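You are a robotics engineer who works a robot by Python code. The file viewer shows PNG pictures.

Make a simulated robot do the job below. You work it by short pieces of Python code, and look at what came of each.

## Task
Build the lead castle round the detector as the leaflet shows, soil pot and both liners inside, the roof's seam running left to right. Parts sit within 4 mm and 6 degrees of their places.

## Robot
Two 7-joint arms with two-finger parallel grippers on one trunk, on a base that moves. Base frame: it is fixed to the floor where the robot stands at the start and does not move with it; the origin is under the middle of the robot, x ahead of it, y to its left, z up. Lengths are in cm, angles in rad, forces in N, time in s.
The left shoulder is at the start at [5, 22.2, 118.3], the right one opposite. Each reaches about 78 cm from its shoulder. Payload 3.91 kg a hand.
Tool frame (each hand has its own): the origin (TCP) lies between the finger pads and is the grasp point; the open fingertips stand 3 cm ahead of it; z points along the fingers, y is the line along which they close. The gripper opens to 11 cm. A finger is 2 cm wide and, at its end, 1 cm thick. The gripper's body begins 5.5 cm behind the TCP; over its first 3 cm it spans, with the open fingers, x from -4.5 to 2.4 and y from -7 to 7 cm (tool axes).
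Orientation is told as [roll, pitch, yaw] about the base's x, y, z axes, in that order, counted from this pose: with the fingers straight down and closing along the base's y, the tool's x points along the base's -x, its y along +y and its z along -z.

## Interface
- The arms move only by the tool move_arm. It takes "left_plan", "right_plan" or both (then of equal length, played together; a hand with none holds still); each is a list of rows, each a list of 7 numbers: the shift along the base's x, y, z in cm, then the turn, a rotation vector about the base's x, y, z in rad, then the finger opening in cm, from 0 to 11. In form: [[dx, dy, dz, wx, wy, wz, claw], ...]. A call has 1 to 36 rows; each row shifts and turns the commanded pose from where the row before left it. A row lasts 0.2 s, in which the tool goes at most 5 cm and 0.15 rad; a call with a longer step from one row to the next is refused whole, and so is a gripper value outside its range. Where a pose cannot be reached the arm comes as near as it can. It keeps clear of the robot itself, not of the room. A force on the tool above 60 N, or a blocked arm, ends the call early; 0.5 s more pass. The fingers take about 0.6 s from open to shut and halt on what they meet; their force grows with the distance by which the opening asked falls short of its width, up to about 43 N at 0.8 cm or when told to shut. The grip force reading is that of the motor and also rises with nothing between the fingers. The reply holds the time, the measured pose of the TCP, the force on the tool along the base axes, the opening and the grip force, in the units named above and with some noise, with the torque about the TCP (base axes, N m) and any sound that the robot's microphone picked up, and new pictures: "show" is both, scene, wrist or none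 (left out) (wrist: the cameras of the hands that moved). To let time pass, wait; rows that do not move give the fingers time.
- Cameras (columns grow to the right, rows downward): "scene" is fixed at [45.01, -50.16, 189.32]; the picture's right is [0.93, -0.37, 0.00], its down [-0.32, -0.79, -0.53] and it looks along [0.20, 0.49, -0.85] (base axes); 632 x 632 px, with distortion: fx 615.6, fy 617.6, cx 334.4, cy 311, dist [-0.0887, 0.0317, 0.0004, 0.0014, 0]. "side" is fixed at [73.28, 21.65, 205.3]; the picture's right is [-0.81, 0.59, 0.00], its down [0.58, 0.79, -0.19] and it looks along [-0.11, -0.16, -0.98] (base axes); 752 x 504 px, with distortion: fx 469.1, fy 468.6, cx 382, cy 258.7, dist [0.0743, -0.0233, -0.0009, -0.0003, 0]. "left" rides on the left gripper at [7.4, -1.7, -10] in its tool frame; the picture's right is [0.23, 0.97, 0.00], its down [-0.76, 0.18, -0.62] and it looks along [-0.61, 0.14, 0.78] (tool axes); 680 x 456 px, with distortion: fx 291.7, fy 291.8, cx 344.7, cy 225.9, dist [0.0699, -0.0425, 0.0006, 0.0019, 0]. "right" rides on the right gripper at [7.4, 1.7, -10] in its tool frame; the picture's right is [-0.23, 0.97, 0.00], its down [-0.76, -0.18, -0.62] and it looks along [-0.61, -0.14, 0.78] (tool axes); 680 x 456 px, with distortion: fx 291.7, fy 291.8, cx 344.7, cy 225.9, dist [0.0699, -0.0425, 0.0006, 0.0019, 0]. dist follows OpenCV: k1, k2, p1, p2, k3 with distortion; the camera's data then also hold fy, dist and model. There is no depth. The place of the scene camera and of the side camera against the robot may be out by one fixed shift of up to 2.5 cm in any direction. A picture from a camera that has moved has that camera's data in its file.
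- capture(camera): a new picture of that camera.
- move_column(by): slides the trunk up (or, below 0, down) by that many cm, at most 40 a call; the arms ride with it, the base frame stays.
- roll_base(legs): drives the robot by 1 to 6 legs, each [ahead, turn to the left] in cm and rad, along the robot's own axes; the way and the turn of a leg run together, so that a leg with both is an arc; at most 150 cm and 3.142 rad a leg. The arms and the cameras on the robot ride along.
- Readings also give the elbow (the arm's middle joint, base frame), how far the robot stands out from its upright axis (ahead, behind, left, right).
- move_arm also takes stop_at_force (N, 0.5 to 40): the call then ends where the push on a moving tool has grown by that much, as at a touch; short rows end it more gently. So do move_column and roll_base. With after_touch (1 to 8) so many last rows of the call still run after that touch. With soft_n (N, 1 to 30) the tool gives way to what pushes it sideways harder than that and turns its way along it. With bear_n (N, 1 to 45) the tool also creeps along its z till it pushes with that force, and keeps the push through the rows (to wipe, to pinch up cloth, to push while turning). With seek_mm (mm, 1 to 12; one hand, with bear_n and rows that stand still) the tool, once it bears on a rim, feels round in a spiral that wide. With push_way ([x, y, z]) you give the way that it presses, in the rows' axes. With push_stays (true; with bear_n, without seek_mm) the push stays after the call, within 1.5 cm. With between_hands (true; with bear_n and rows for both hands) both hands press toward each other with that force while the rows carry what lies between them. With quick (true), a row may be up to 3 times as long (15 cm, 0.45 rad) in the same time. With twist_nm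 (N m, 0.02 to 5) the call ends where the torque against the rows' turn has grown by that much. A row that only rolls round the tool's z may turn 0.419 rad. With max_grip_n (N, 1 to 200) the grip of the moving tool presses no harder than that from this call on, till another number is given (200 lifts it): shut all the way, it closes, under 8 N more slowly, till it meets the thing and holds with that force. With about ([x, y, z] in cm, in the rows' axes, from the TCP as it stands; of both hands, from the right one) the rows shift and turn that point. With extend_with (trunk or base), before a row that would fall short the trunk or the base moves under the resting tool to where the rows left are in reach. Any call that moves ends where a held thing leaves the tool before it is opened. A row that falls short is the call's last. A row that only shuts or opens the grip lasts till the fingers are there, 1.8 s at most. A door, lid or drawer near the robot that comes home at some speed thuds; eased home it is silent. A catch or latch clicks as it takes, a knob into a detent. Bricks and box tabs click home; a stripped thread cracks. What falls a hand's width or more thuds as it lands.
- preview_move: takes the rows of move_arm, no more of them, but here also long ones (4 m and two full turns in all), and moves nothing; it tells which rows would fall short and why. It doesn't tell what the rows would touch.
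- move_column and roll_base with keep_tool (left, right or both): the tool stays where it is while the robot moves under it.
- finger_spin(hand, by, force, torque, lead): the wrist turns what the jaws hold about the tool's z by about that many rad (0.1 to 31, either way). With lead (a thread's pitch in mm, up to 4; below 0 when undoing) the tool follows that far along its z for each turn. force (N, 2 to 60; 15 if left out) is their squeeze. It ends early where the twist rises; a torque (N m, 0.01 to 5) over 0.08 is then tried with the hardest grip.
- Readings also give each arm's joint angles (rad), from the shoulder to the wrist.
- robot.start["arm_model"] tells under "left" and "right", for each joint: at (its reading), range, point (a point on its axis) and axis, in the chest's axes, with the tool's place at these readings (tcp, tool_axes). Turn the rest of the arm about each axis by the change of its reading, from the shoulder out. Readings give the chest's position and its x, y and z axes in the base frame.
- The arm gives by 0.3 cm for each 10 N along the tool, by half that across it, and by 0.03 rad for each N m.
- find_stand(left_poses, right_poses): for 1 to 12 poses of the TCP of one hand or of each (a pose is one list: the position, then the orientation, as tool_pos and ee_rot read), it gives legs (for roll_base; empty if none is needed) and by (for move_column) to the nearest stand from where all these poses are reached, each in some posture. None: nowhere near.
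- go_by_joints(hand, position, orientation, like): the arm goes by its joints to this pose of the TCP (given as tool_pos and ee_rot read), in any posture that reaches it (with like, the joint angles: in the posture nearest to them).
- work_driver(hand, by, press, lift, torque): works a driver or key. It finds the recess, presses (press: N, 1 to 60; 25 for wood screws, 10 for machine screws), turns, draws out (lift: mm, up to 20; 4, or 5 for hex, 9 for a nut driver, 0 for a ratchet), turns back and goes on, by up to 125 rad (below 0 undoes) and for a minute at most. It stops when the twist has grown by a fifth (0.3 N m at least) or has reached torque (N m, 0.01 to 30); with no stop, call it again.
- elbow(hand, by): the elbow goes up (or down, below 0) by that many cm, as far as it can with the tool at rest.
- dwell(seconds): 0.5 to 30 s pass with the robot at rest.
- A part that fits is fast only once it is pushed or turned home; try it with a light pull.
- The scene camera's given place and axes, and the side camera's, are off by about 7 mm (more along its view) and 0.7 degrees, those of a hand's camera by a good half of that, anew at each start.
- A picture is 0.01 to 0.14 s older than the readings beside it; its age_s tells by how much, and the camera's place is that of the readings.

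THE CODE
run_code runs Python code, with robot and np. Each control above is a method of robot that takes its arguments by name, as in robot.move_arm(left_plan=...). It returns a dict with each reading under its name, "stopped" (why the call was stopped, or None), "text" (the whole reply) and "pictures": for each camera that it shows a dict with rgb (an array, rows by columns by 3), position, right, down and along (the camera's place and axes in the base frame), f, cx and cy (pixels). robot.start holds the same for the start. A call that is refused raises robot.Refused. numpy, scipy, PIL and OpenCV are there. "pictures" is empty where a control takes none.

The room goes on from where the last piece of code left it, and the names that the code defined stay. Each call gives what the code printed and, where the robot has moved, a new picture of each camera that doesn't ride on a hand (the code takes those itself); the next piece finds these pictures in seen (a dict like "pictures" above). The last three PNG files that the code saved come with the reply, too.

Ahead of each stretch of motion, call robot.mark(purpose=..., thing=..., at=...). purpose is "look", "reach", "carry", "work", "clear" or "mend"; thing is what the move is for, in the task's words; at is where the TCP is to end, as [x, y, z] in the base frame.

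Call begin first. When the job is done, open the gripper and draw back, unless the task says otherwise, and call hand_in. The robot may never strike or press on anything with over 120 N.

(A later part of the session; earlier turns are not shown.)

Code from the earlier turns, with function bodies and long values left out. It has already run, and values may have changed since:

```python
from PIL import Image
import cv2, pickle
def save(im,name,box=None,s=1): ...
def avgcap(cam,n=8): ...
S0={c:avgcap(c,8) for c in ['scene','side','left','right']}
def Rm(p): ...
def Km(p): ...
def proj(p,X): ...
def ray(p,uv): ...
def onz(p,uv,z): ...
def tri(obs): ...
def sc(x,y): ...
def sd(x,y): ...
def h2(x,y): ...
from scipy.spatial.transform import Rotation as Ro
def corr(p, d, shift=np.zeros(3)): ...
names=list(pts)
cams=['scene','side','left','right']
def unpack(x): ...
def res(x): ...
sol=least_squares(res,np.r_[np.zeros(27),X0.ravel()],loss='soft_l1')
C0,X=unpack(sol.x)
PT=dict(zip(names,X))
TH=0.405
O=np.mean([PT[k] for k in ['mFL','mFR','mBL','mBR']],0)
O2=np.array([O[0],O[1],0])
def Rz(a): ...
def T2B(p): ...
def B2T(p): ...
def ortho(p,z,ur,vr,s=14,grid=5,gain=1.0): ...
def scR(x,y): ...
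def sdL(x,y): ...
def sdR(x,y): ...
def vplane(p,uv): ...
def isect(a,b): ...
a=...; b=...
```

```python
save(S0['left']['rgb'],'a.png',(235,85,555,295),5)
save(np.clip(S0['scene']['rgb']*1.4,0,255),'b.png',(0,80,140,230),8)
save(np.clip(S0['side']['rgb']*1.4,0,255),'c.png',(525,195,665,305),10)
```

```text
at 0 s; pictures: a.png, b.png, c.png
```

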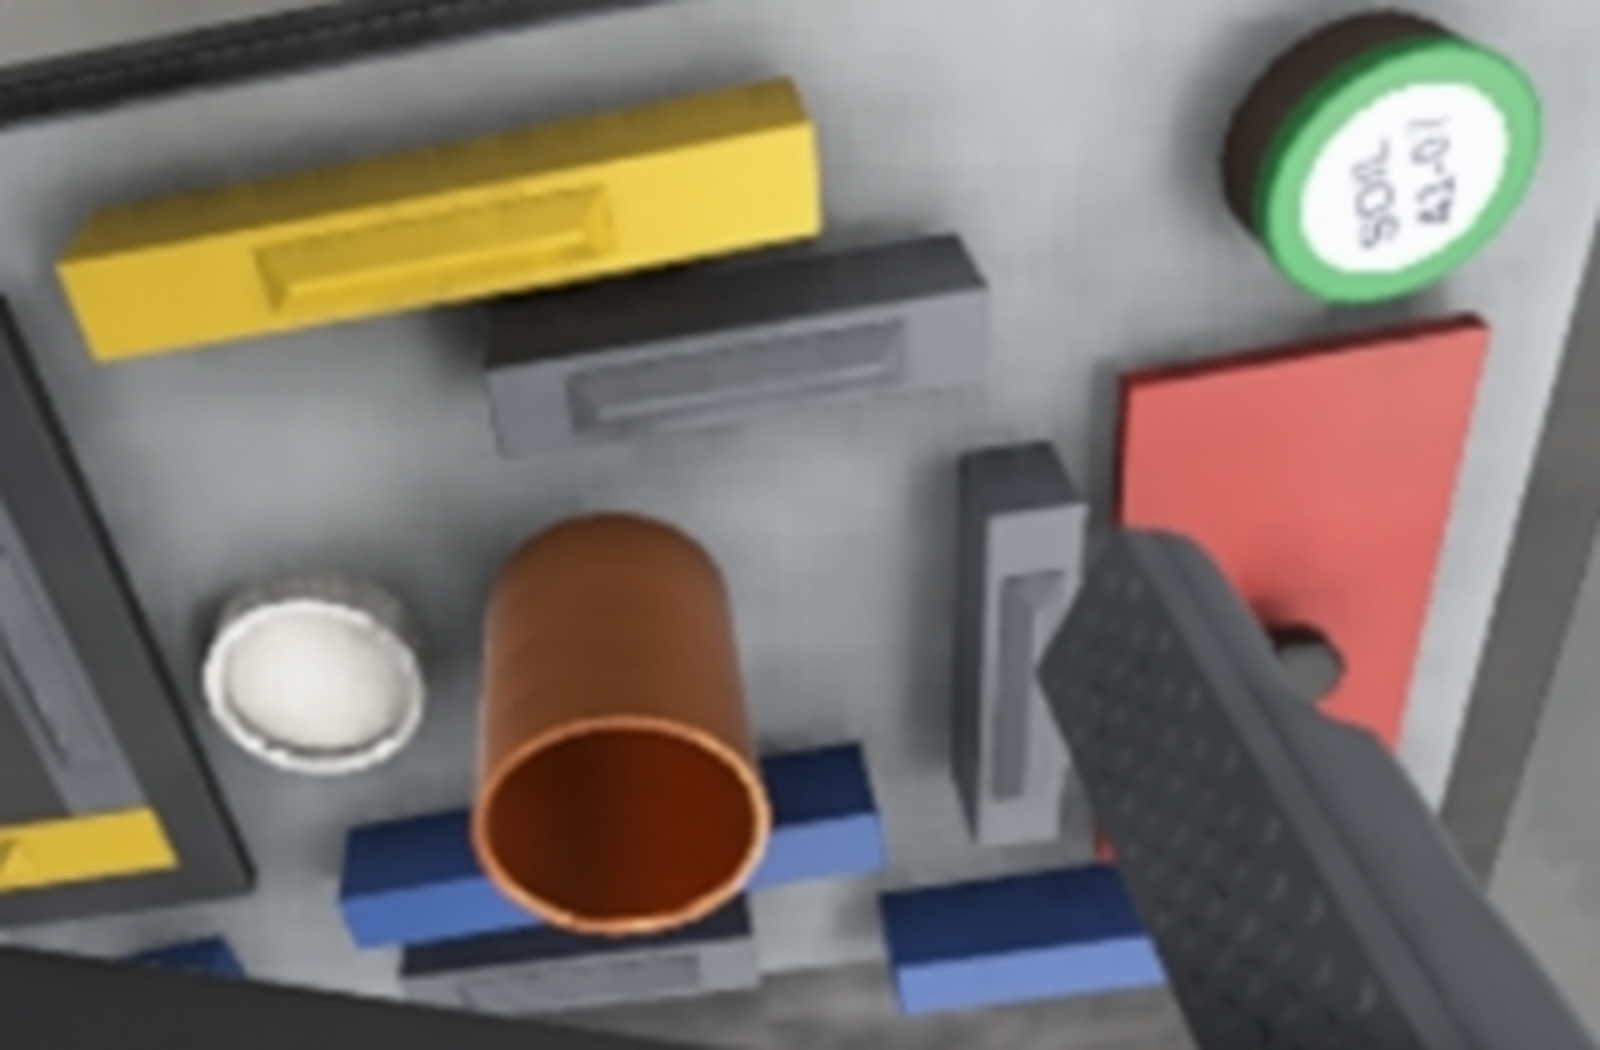

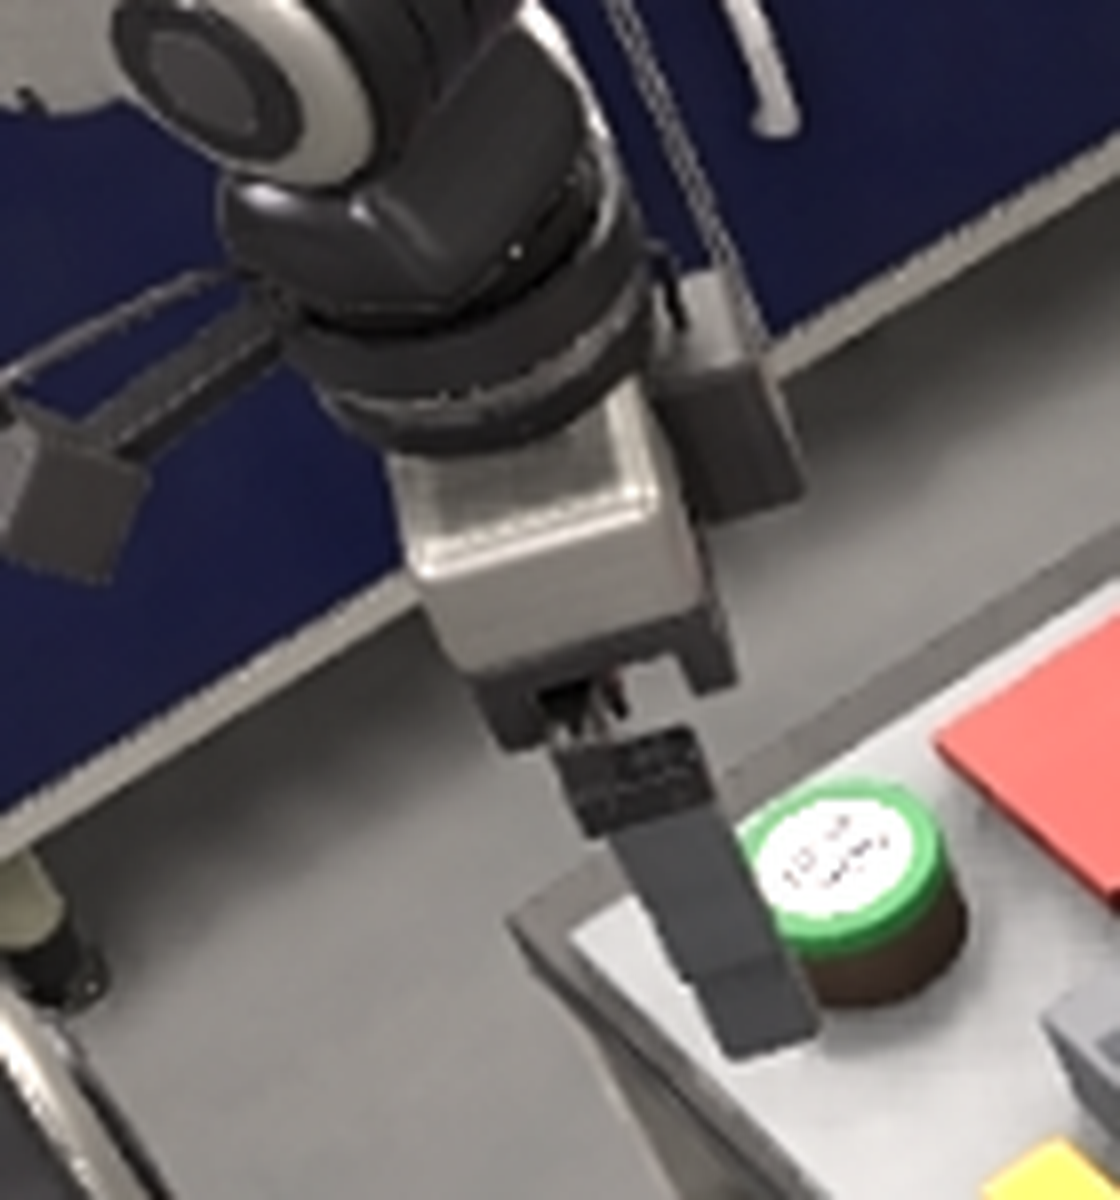

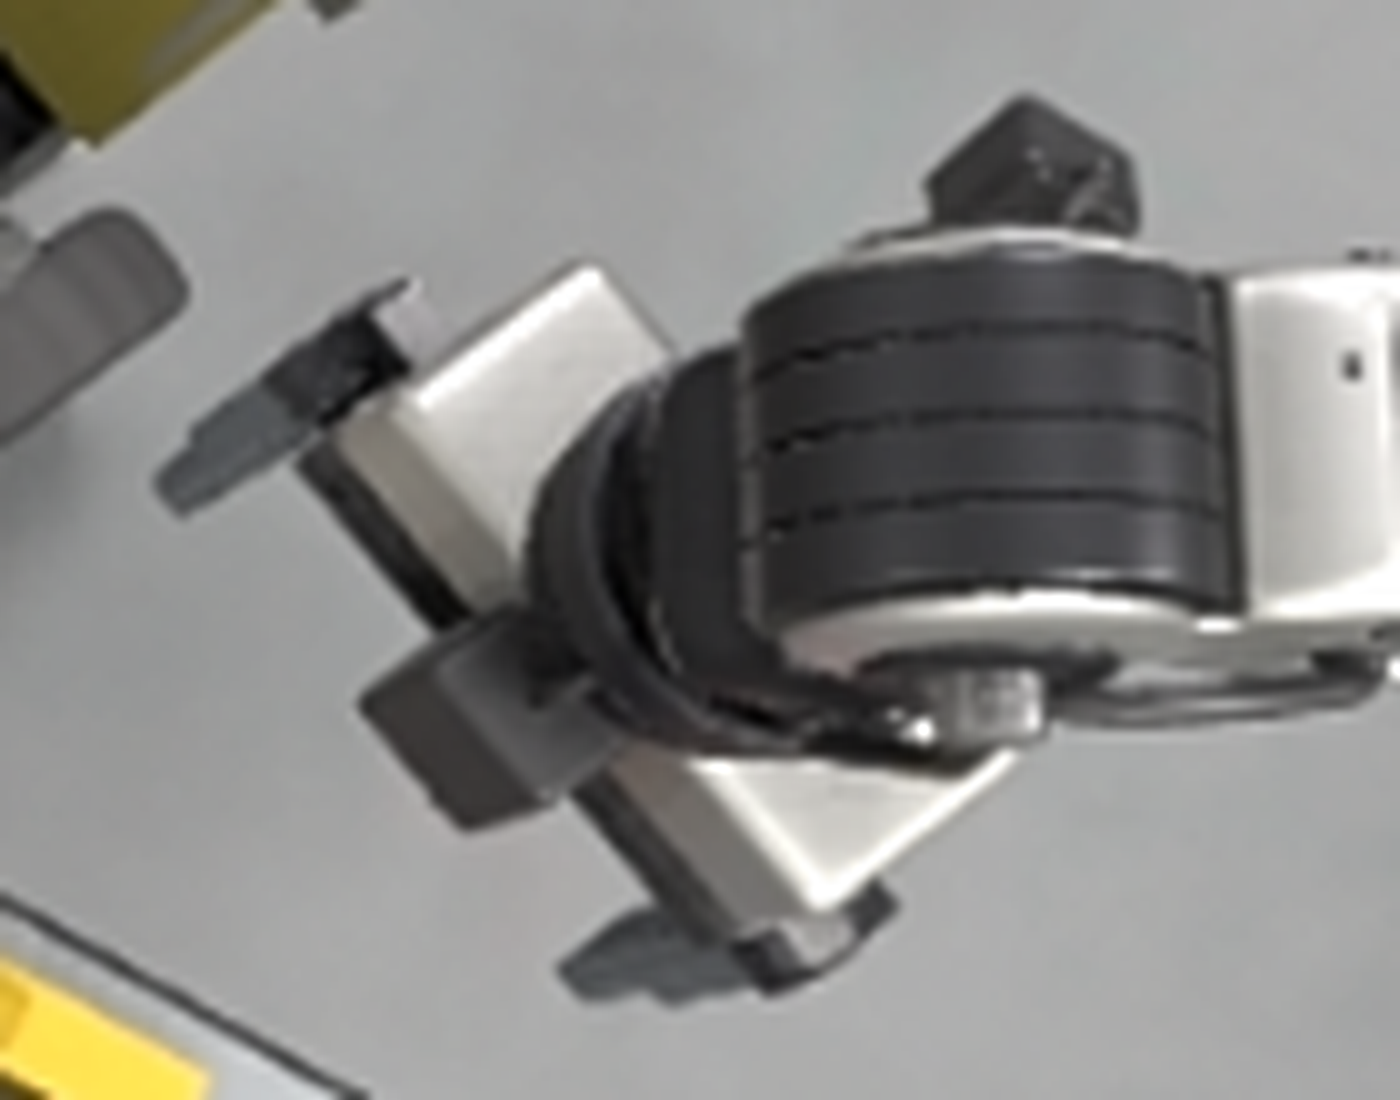

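```python
src=r'''
import scipy.sparse as sp
from scipy.ndimage import map_coordinates
PAR={}; PRI={}
def par(n,v,s,mean=None):
    PAR[n]=float(v); PRI[n]=(float(v if mean is None else mean),s)
def val(e,Pm):
    if isinstance(e,str): return Pm[e]
    if isinstance(e,dict): return sum((Pm[k]*w if k!='1' else w) for k,w in e.items())
    return e
def deps(e):
    if isinstance(e,str): return [e]
    if isinstance(e,dict): return [k for k in e if k!='1']
    return []
OB={}
# pose: u,v,z0,yaw ; dims dx,dy,dz ; kind box/flat/cyl/ring ; off local offset
def obj(n,kind,pose,dims,fit=True,occl=True,off=(0,0),bottom=True):
    OB[n]=dict(kind=kind,e=list(pose)+list(dims)+list(off),fit=fit,occl=occl,bottom=bottom)
def oval(n,Pm=None): return np.array([val(e,Pm or PAR) for e in OB[n]['e']])
def rz(a): c,s=np.cos(a),np.sin(a); return np.array([[c,-s,0],[s,c,0],[0,0,1.]])
def opts(o,s): return (s*o[4:7]+[o[7],o[8],0])@rz(o[3]).T+o[:3]
def camT(view,Pm=None):
    Pm=Pm or PAR; c=view['cam']
    d=np.array([Pm[f'{c}{i}'] for i in range(6)])
    if view.get('own'): d=d+np.array([Pm[f"{view['id']}_{i}"] for i in range(6)])
    sh=np.array([Pm[f'sh{i}'] for i in range(3)]) if c in('scene','side') else np.zeros(3)
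    q=corr(view['p'],d,sh)
    q['position']=B2T(q['position'])
    for k in('right','down','along'): q[k]=q[k]@Rz(TH)
    return q
def vdeps(view):
    c=view['cam']; r=[f'{c}{i}' for i in range(6)]
    if view.get('own'): r+=[f"{view['id']}_{i}" for i in range(6)]
    if c in('scene','side'): r+=['sh0','sh1','sh2']
    return r
def hidden(C,Xs,names,skip):
    h=np.zeros(len(Xs),bool)
    for n in names:
        ob=OB[n]
        if not ob['occl'] or n==skip: continue
        o=oval(n); R=rz(o[3]); off=np.array([o[7],o[8],0])
        a=((C-o[:3])@R-off); b=((Xs-o[:3])@R-off); d=b-a
        d[np.abs(d)<1e-9]=1e-9; e=0.04
        tz0=(e-a[2])/d[:,2]; tz1=(o[6]-e-a[2])/d[:,2]
        lo=np.minimum(tz0,tz1); hi=np.maximum(tz0,tz1)
        if ob['kind'] in('box',):
            for k in(0,1):
                t0=(-o[4+k]/2+e-a[k])/d[:,k]; t1=(o[4+k]/2-e-a[k])/d[:,k]
                lo=np.maximum(lo,np.minimum(t0,t1)); hi=np.minimum(hi,np.maximum(t0,t1))
        elif ob['kind']=='cyl':
            A=d[:,0]**2+d[:,1]**2;B=a[0]*d[:,0]+a[1]*d[:,1];Cc=a[0]**2+a[1]**2-(o[4]/2-e)**2
            D=B*B-A*Cc; ok=D>0; D=np.sqrt(np.maximum(D,0))
            lo=np.maximum(lo,(-B-D)/A); hi=np.where(ok,np.minimum(hi,(-B+D)/A),-1)
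        else: continue
        h|=(hi>lo)&(lo<0.999)&(hi>0)
    return h
def edges(n,cam,step=3.):
    ob=OB[n]; o=oval(n); R=rz(o[3]); c=(cam['position']-o[:3])@R-[o[7],o[8],0]
    dist=np.linalg.norm(c); ppc=cam['f']/dist; E=[]
    def seg(a,b):
        a=np.array(a,float);b=np.array(b,float)
        L=np.linalg.norm(np.diff(proj(cam,opts(o,np.array([a,b]))),axis=0))
        if not np.isfinite(L) or L<6: return
        k=int(min(25,max(2,L/step))); m=min(.3,2.5/L); t=np.linspace(m,1-m,k)[:,None]
        E.append((a+(b-a)*t,np.tile((b-a)*1e-3,(k,1))))
    if ob['kind'] in('box','flat'):
        vis={(0,1):c[0]>o[4]/2,(0,-1):c[0]<-o[4]/2,(1,1):c[1]>o[5]/2,(1,-1):c[1]<-o[5]/2}
        for s in(1,-1):
            seg([s*.5,-.5,1],[s*.5,.5,1]); seg([-.5,s*.5,1],[.5,s*.5,1])
            if ob['kind']=='box':
                if ob['bottom']:
                    if vis[0,s] and abs(c[0])-o[4]/2>0 and (abs(c[0])-o[4]/2)/dist*o[6]*ppc>2.5: seg([s*.5,-.5,0],[s*.5,.5,0])
                    if vis[1,s] and (abs(c[1])-o[5]/2)/dist*o[6]*ppc>2.5: seg([-.5,s*.5,0],[.5,s*.5,0])
                for r in(1,-1):
                    if vis[0,s]!=vis[1,r]: seg([s*.5,r*.5,0],[s*.5,r*.5,1])
    else:
        k=int(min(48,max(12,np.pi*o[4]*ppc/step))); a=np.arange(k)*2*np.pi/k
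        ci=np.c_[.5*np.cos(a),.5*np.sin(a),np.ones(k)]; tg=np.c_[-np.sin(a),np.cos(a),np.zeros(k)]*1e-3
        E.append((ci,tg))
        if ob['kind']=='cyl':
            rr=np.hypot(c[0],c[1]); a0=np.arctan2(c[1],c[0])
            if rr>o[4]/2:
                da=np.arccos(o[4]/2/rr); v=np.cos(a-a0)>np.cos(da)+.15
                if ob['bottom'] and v.any() and (rr-o[4]/2)/dist*o[6]*ppc>2.5: E.append((ci[v]*[1,1,0],tg[v]))
                for s in(1,-1):
                    q=[.5*np.cos(a0+s*da),.5*np.sin(a0+s*da)]; seg(q+[0],q+[1])
    return E
def measure(view,rad=3.,only=None):
    cam=camT(view); im=view['p']['rgb']; Hh,Ww=im.shape[:2]; out=[]
    ts=np.arange(-rad-1,rad+1.01,.25)
    for n in view['obs']:
        if not OB[n]['fit'] or (only and n not in only) or n in view.get('nofit',[]): continue
        o=oval(n)
        if (o[:3]-cam['position'])@cam['along']<3: continue
        for s,tg in edges(n,cam):
            Xs=opts(o,s); Y=(Xs-cam['position'])@Rm(cam).T
            uv=proj(cam,Xs); t=proj(cam,opts(o,s+tg))-uv; t/=np.linalg.norm(t,axis=1)[:,None]+1e-12; nr=np.c_[-t[:,1],t[:,0]]
            ok=(Y[:,2]>2)&(np.hypot(Y[:,0],Y[:,1])<1.45*Y[:,2])&(uv[:,0]>5)&(uv[:,0]<Ww-6)&(uv[:,1]>5)&(uv[:,1]<Hh-6)
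            if not ok.any(): continue
            ok&=~hidden(cam['position'],Xs,view['obs'],n)
            if view.get('mask') is not None:
                ok&=~view['mask'][np.clip(uv[:,1].round().astype(int),0,Hh-1),np.clip(uv[:,0].round().astype(int),0,Ww-1)]
            if ok.sum()<1: continue
            s,uv,t,nr=s[ok],uv[ok],t[ok],nr[ok]
            Q=uv[:,None,None,:]+nr[:,None,None,:]*ts[None,:,None,None]+t[:,None,None,:]*np.array([-1,0,1.])[None,None,:,None]
            Q=Q.reshape(len(uv),-1,2).astype('float32')
            pr=cv2.remap(view['im'],Q[...,0],Q[...,1],cv2.INTER_CUBIC).reshape(len(uv),len(ts),3,3).mean(2)
            g=np.linalg.norm(pr[:,4:]-pr[:,:-4],axis=2); tt=ts[2:-2]
            pk=np.zeros_like(g,bool); pk[:,1:-1]=(g[:,1:-1]>=g[:,:-2])&(g[:,1:-1]>g[:,2:])
            scr=np.where(pk,np.sqrt(g)*np.exp(-.5*(tt/(rad*.6))**2),0)
            j=np.clip(scr.argmax(1),1,g.shape[1]-2); i=np.arange(len(uv)); g0=g[i,j]
            off=tt[j]+.25*.5*(g[i,j-1]-g[i,j+1])/np.minimum(g[i,j-1]-2*g0+g[i,j+1],-1e-6)
            good=(scr.max(1)>0)&(g0>9)&(np.abs(off)<=rad)
            if good.sum()<1: continue
            w=np.clip(g0/30,.3,1)/np.sqrt(max(1,good.sum()/4))
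            out.append(dict(n=n,s=s[good],m=(uv+nr*off[:,None])[good],nr=nr[good],w=w[good]))
    by={}
    for e in out: by.setdefault(e['n'],[]).append(e)
    M={n:{k:np.concatenate([e[k] for e in es]) for k in('s','m','nr','w')} for n,es in by.items()}
    if only: view.setdefault('M',{}).update(M)
    else: view['M']=M
def solve(views,free=None,it=3,sig=.3,cut=.6,verbose=True):
    global COV,IDX
    used=set()
    for v in views:
        used|=set(vdeps(v))
        for n in v['M']:
            for e in OB[n]['e']: used|=set(deps(e))
    fr=[k for k in PAR if k in used and (free is None or free(k))]; ix={k:i for i,k in enumerate(fr)}
    for _ in range(it):
        Hs=np.diag([1/PRI[k][1]**2 for k in fr]); g=np.array([(PAR[k]-PRI[k][0])/PRI[k][1]**2 for k in fr]); allr=[]
        for v in views:
            cam=camT(v); vd=[k for k in vdeps(v) if k in ix]; cams=[]
            for k in vd:
                PAR[k]+=1e-4; cams.append(camT(v)); PAR[k]-=1e-4
            ns=list(v['M'])
            if not ns: continue
            XX=[opts(oval(n),v['M'][n]['s']) for n in ns]; Xa=np.concatenate(XX)
            cat=lambda k:np.concatenate([v['M'][n][k] for n in ns])
            nr,m,w=cat('nr'),cat('m'),cat('w'); p0=proj(cam,Xa); r=((p0-m)*nr).sum(1)
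            JX=np.stack([((proj(cam,Xa+1e-4*np.eye(3)[a])-p0)*nr).sum(1)/1e-4 for a in range(3)],1)
            cols={k:((proj(c,Xa)-p0)*nr).sum(1)/1e-4 for k,c in zip(vd,cams)}
            i0=0
            for n,Xn in zip(ns,XX):
                sl=slice(i0,i0+len(Xn)); i0+=len(Xn)
                for k in set(sum([deps(e) for e in OB[n]['e']],[])):
                    if k not in ix: continue
                    PAR[k]+=1e-4; dX=(opts(oval(n),v['M'][n]['s'])-Xn)/1e-4; PAR[k]-=1e-4
                    cols.setdefault(k,np.zeros(len(r)))[sl]+=(JX[sl]*dX).sum(1)
            v['rms']=np.median(np.abs(r)); allr.append(r)
            if not cols: continue
            ks=list(cols); J=np.stack([cols[k] for k in ks],1); sg=sig*v.get('sg',1); W=(w/sg)**2/(1+(r/(cut*v.get('sg',1)))**2)
            ii=[ix[k] for k in ks]; Hs[np.ix_(ii,ii)]+=J.T@(J*W[:,None]); g[ii]+=J.T@(W*r)
        dx=-np.linalg.solve(Hs,g)
        for k,d in zip(fr,dx): PAR[k]+=d
    COV=np.linalg.inv(Hs); IDX=ix
    if verbose: print('med resid',{v['id']:round(float(v.get('rms',0)),2) for v in views[-8:]})
def show(*ks): print('  '.join(f"{k}={PAR[k]:.3f}"+(f"±{np.sqrt(COV[IDX[k],IDX[k]]):.2f}" if k in IDX else '') for k in ks))
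def overlay(view,name,box=None,s=2,obs=None,gain=1,pts=True):
    cam=camT(view); im=view['p']['rgb']; box=box or (0,0,im.shape[1],im.shape[0])
    I=Image.fromarray(np.clip(im*gain,0,255).astype('uint8')).crop(box); I=np.array(I.resize((int(I.width*s),int(I.height*s)),Image.BICUBIC))
    f=lambda uv:tuple(np.round(((uv-box[:2])+.5)*s*16-8).astype(int).tolist())
    for n in (obs or view['obs']):
        if not OB[n]['fit']: continue
        o=oval(n)
        if (o[:3]-cam['position'])@cam['along']<3: continue
        for ss,tg in edges(n,cam):
            Xs=opts(o,ss); Y=(Xs-cam['position'])@Rm(cam).T
            ok=~hidden(cam['position'],Xs,view['obs'],n)&(Y[:,2]>2)&(np.hypot(Y[:,0],Y[:,1])<1.45*Y[:,2])
            for uv in proj(cam,Xs)[ok]: cv2.circle(I,f(uv),20,(255,0,255),-1,cv2.LINE_AA,4)
        if pts and n in view.get('M',{}):
            for uv in view['M'][n]['m']: cv2.circle(I,f(uv),12,(0,255,0),-1,cv2.LINE_AA,4)
    if name: Image.fromarray(I).save(name)
    return I
def mkview(id,cam,p,obs,mask=None,own=None):
    own=(cam in('left','right')) if own is None else own
    v=dict(id=id,cam=cam,p=p,obs=list(obs),mask=mask,own=own,im=p['rgb'].astype('float32'),M={},sg=1.3 if cam in('left','right') else 1)
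    if own:
        for i in range(6): par(f'{id}_{i}',0,.05 if i<3 else .0015)
    return v
'''
exec(src)
for i,c in enumerate(cams):
    s=(1 if i<2 else .55)
    for j in range(6): par(f'{c}{j}',sol.x[6*i+j],[.4,.4,.7,.007,.007,.007][j]*s,0)
for j in range(3): par(f'sh{j}',sol.x[24+j],1.2,0)
par('zt',90.2,2);par('zp',91.7,2);par('W',2.5,.5);par('H',3.7,.5);par('Ll',17,1);par('Ls',11.9,1)
par('RL',17,1);par('RW',8.45,1);par('RH',1.0,.6);par('PL',20.8,1);par('ML',17,1);par('MW',2.5,.5)
par('rl',7.6,.5);par('rw',1.5,.5)
def pose(n,u,v,yaw=None):
    par(n+'u',u,3);par(n+'v',v,3)
    if yaw is not None: par(n+'a',yaw,.3)
GROUP={}
def brick(n,u,v,yaw,L,z='zt',ridge=True):
    pose(n,u,v,yaw); zz=z if isinstance(z,dict) else {z:1}
    obj(n,'box',[n+'u',n+'v',zz,n+'a'],[L,'W','H']); GROUP[n]=[n]
    if ridge:
        z2=dict(zz); z2['H']=z2.get('H',0)+1
        obj(n+'r','box',[n+'u',n+'v',z2,n+'a'],[7.2,.9,.6],fit=False); GROUP[n].append(n+'r')
h=np.pi/2
brick('Y1',-10.65,21.6,h,'Ll');brick('Y2',-10.95,-34.8,h+.02,'Ll');brick('Y3',-4.75,-38.7,h,'Ll');brick('Y4',14.3,-23.8,h-.19,'Ll')
brick('G1',-6.5,27.8,h,'Ls');brick('G2',14.2,20.6,h,'Ls');brick('G3',4.5,34.75,0,'Ls');brick('G4',7.1,-50.1,-.08,'Ls')
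brick('BL1',9.95,22.4,h+.05,'Ll',ridge=False);brick('BL2',16.3,39.3,h+.04,'Ll',ridge=False);brick('BS1',15,2.5,h+.1,'Ls',ridge=False);brick('BS2',1.15,-13.5,-.05,'Ls',ridge=False)
par('kD',2.3,.5);par('kz',93.8-90.2,1)
def roof(n,u,v,yaw,z='zt'):
    pose(n,u,v,yaw); zz=z if isinstance(z,dict) else {z:1}
    obj(n,'box',[n+'u',n+'v',zz,n+'a'],['RL','RW','RH'],bottom=False)
    obj(n+'k','cyl',[n+'u',n+'v',dict(zz,kz=1,**{'1':-.8}),0],['kD','kD',.8],bottom=False); GROUP[n]=[n,n+'k']
roof('R1',5.0,42.1,0);roof('R2',-.1,-20.7,0)
pose('P',0,0,0)
obj('P','box',['Pu','Pv','zt','Pa'],['PL','PL',{'zp':1,'zt':-1}],bottom=False)
for nm,s in(('MF',-1),('MB',1)): obj(nm,'flat',['Pu','Pv','zp','Pa'],['MW','ML',0],occl=False,off=({'ML':s*.5,'MW':-s*.5},0))
par('dD',5.1,.5);par('dH',4.5,1);par('fD',6.3,.5);par('fH',.8,.5)
obj('det','cyl',['Pu','Pv','zp',0],['dD','dD','dH'],bottom=False)
obj('fl','cyl',['Pu','Pv','zp',0],['fD','fD','fH'],fit=False)
GROUP['P']=['P','MF','MB','det','fl']
def cyl(n,u,v,D,H,z='zt',key=None,bottom=True):
    pose(n,u,v); key=key or n
    if key+'D' not in PAR: par(key+'D',D,1);par(key+'H',H,1.5)
    obj(n,'cyl',[n+'u',n+'v',z,0],[key+'D',key+'D',key+'H'],bottom=bottom); GROUP[n]=[n]
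for n,k,D,Hh in(('ho','hold',6.3,1.9),('cu','cu',7.3,9.2),('pot','pot',5.4,3.1)):
    q=B2T(PT[k]); cyl(n,q[0],q[1],D,Hh)
q,e=tri([(C0['scene'],scR(598,312)),(C0['side'],sdL(950,891))]); q=B2T(q); print(q); cyl('sn',q[0],q[1],8.2,q[2]-90.2)
NOW=list(GROUP)
def obsnow(): return sum([GROUP[g] for g in NOW],[])
def polymask(shape,polys,s=1):
    m=np.zeros(shape[:2],'uint8')
    for p in polys: cv2.fillPoly(m,[np.round(np.array(p)/s).astype('int32')],1)
    return cv2.dilate(m,np.ones((7,7)))>0
mL=polymask((456,680),[[(0,700),(25,625),(150,480),(190,470),(320,335),(365,330),(415,280),(465,285),(465,360),(365,535),(895,600),(960,615),(885,435),(915,380),(950,380),(1000,455),(1025,460),(1115,630),(1160,635),(1290,825),(1360,890),(1360,912),(0,912)]],2)
mR=polymask((456,680),[[(0,912),(100,860),(210,650),(255,640),(360,480),(440,385),(475,385),(500,440),(425,645),(1050,550),(930,360),(930,285),(985,280),(1030,335),(1070,335),(1250,500),(1290,500),(1350,575),(1360,912)]],2)
mS=polymask((632,632),[[(55,160),(92,160),(105,212),(85,215)]])
V=[mkview('sc0','scene',S0['scene'],obsnow(),mS),mkview('sd0','side',S0['side'],obsnow()),mkview('l0','left',S0['left'],obsnow(),mL),mkview('r0','right',S0['right'],obsnow(),mR)]
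for rad in(3,2.5,2,1.5):
    for v in V: measure(v,rad)
    solve(V)
show('zt','zp','W','H','Ll','Ls','RL','RW','RH','PL','ML','MW','kD','kz','dD','dH','hoD','hoH','cuD','cuH','snD','snH','potD','potH','Pu','Pv','Pa')
overlay(V[0],'a.png',(70,100,560,510),3.2);overlay(V[1],'b.png',(180,140,620,470),3.6);overlay(V[2],'c.png',(0,60,620,300),2.6)
```

```text
[  9.3  -40.8   99.22]
med resid {'sc0': 0.13, 'sd0': 0.16, 'l0': 0.25, 'r0': 0.25}
med resid {'sc0': 0.11, 'sd0': 0.15, 'l0': 0.21, 'r0': 0.19}
med resid {'sc0': 0.1, 'sd0': 0.15, 'l0': 0.19, 'r0': 0.17}
med resid {'sc0': 0.1, 'sd0': 0.15, 'l0': 0.19, 'r0': 0.16}
zt=90.647±0.32  zp=91.959±0.31  W=2.355±0.02  H=3.374±0.02  Ll=16.796±0.09  Ls=11.622±0.07  RL=17.127±0.10  RW=8.306±0.05  RH=1.343±0.02  PL=20.782±0.12  ML=16.928±0.10  MW=2.508±0.02  kD=2.259±0.03  kz=3.559±0.04  dD=5.234±0.04  dH=4.402±0.05  hoD=6.301±0.04  hoH=1.643±0.04  cuD=7.195±0.04  cuH=9.059±0.06  snD=8.077±0.05  snH=9.077±0.09  potD=5.360±0.04  potH=3.048±0.05  Pu=0.266±0.26  Pv=0.027±0.19  Pa=0.002±0.00
at 0 s; pictures: a.png, b.png, c.png
```

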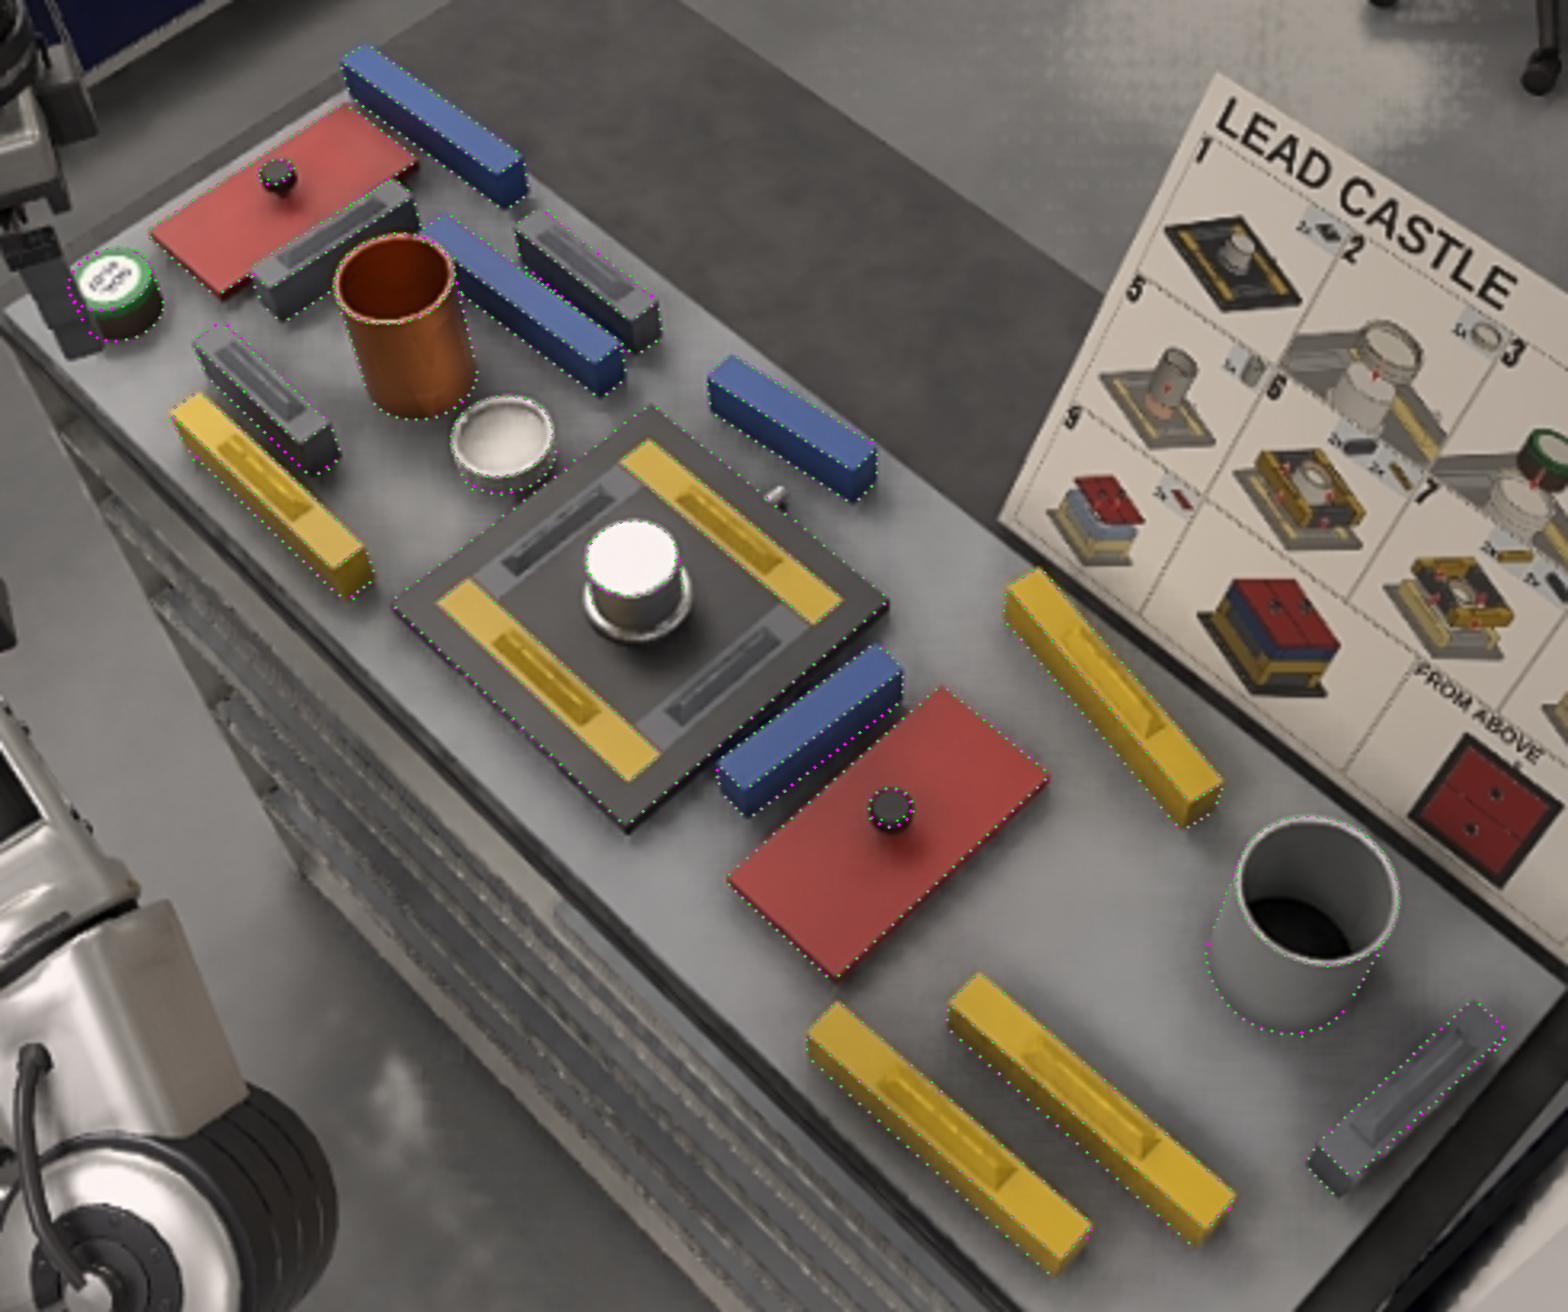

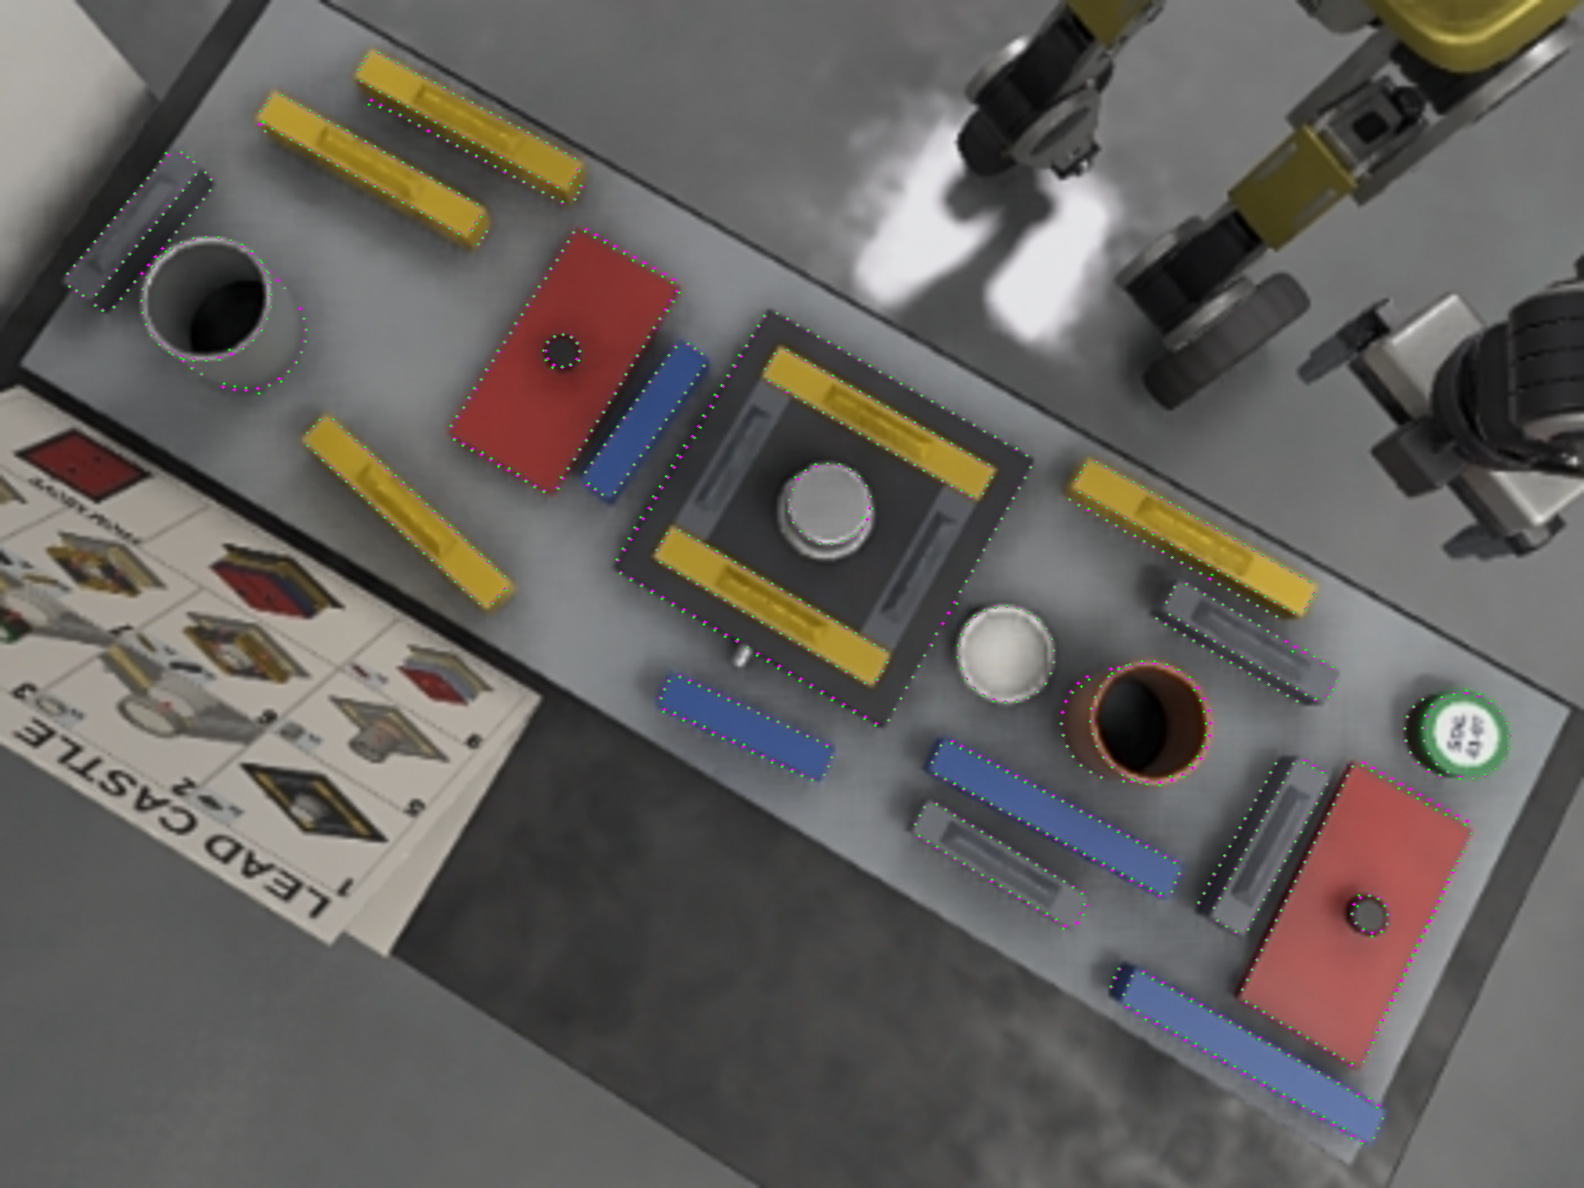

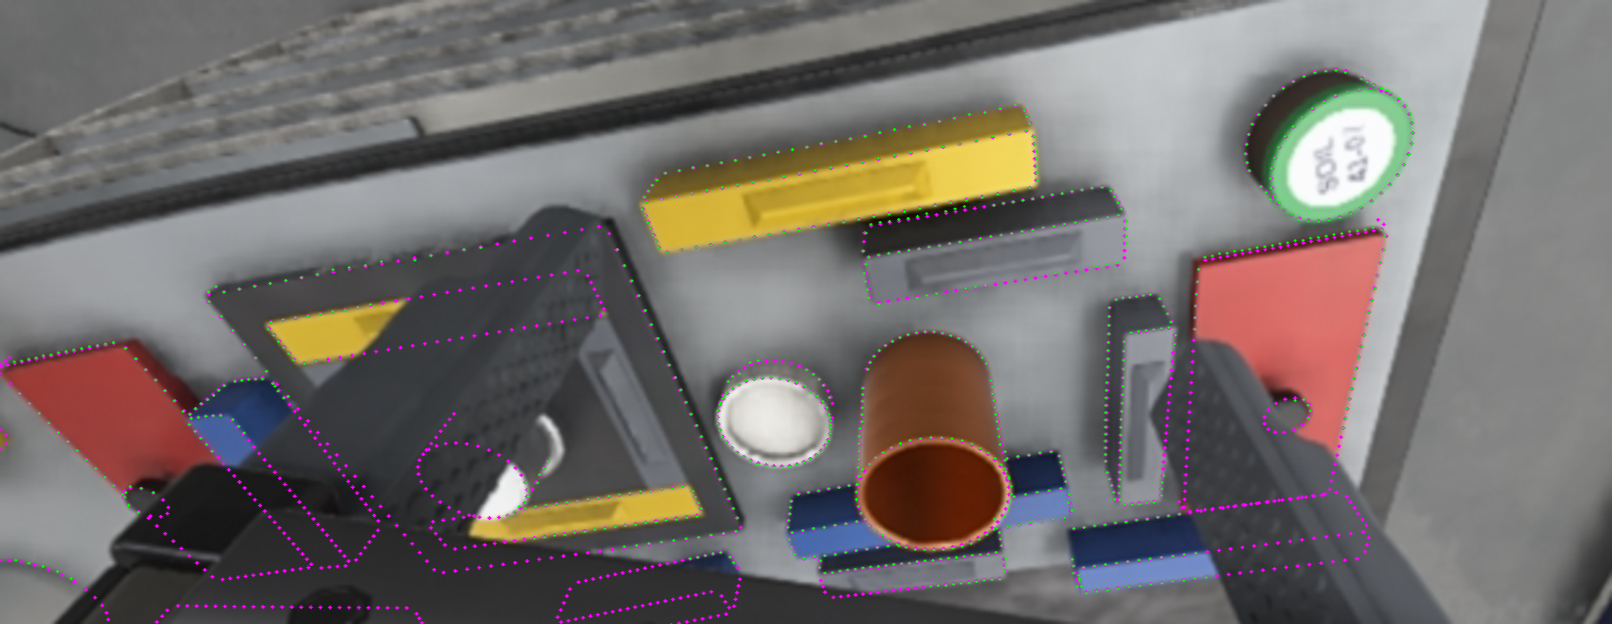

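```python
R0=np.array([[-1,0,0],[0,1,0],[0,0,-1.]])
def toolR(rpy): return Ro.from_euler('xyz',rpy).as_matrix()@R0
def camtool(hand):
    s=-1 if hand=='left' else 1
    p=dict(S0[hand]); st=robot.start; R=toolR(st[hand+'_ee_rot']); 
    q=dict(p); q['position']=(p['position']-st[hand+'_tool_pos'])@R
    for k in('right','down','along'): q[k]=p[k]@R
    return q
for hnd in('left','right'):
    q=camtool(hnd); print(q['position'],q['right'],q['down'],q['along'])
def onpl(p,uv,ax,c):
    d=ray(p,uv)[0]; return p['position']+d*(c-p['position'][ax])/d[ax]
g=lambda im:np.clip(255*(im/255)**.6*1.15,0,255)
save(np.hstack([g(S0['left']['rgb'][130:340,60:260]),g(S0['left']['rgb'][130:340,425:625])]),'a.png',s=4)
save(np.hstack([g(S0['right']['rgb'][130:350,90:270]),g(S0['right']['rgb'][130:350,450:680])]),'b.png',s=4)
```

```text
[ 7.32 -1.93 -9.98] [0.23 0.97 0.  ] [-0.76  0.18 -0.63] [-0.61  0.14  0.78]
[  7.14   1.64 -10.03] [-0.23  0.97 -0.  ] [-0.76 -0.18 -0.62] [-0.61 -0.14  0.78]
at 0 s; pictures: a.png, b.png
```

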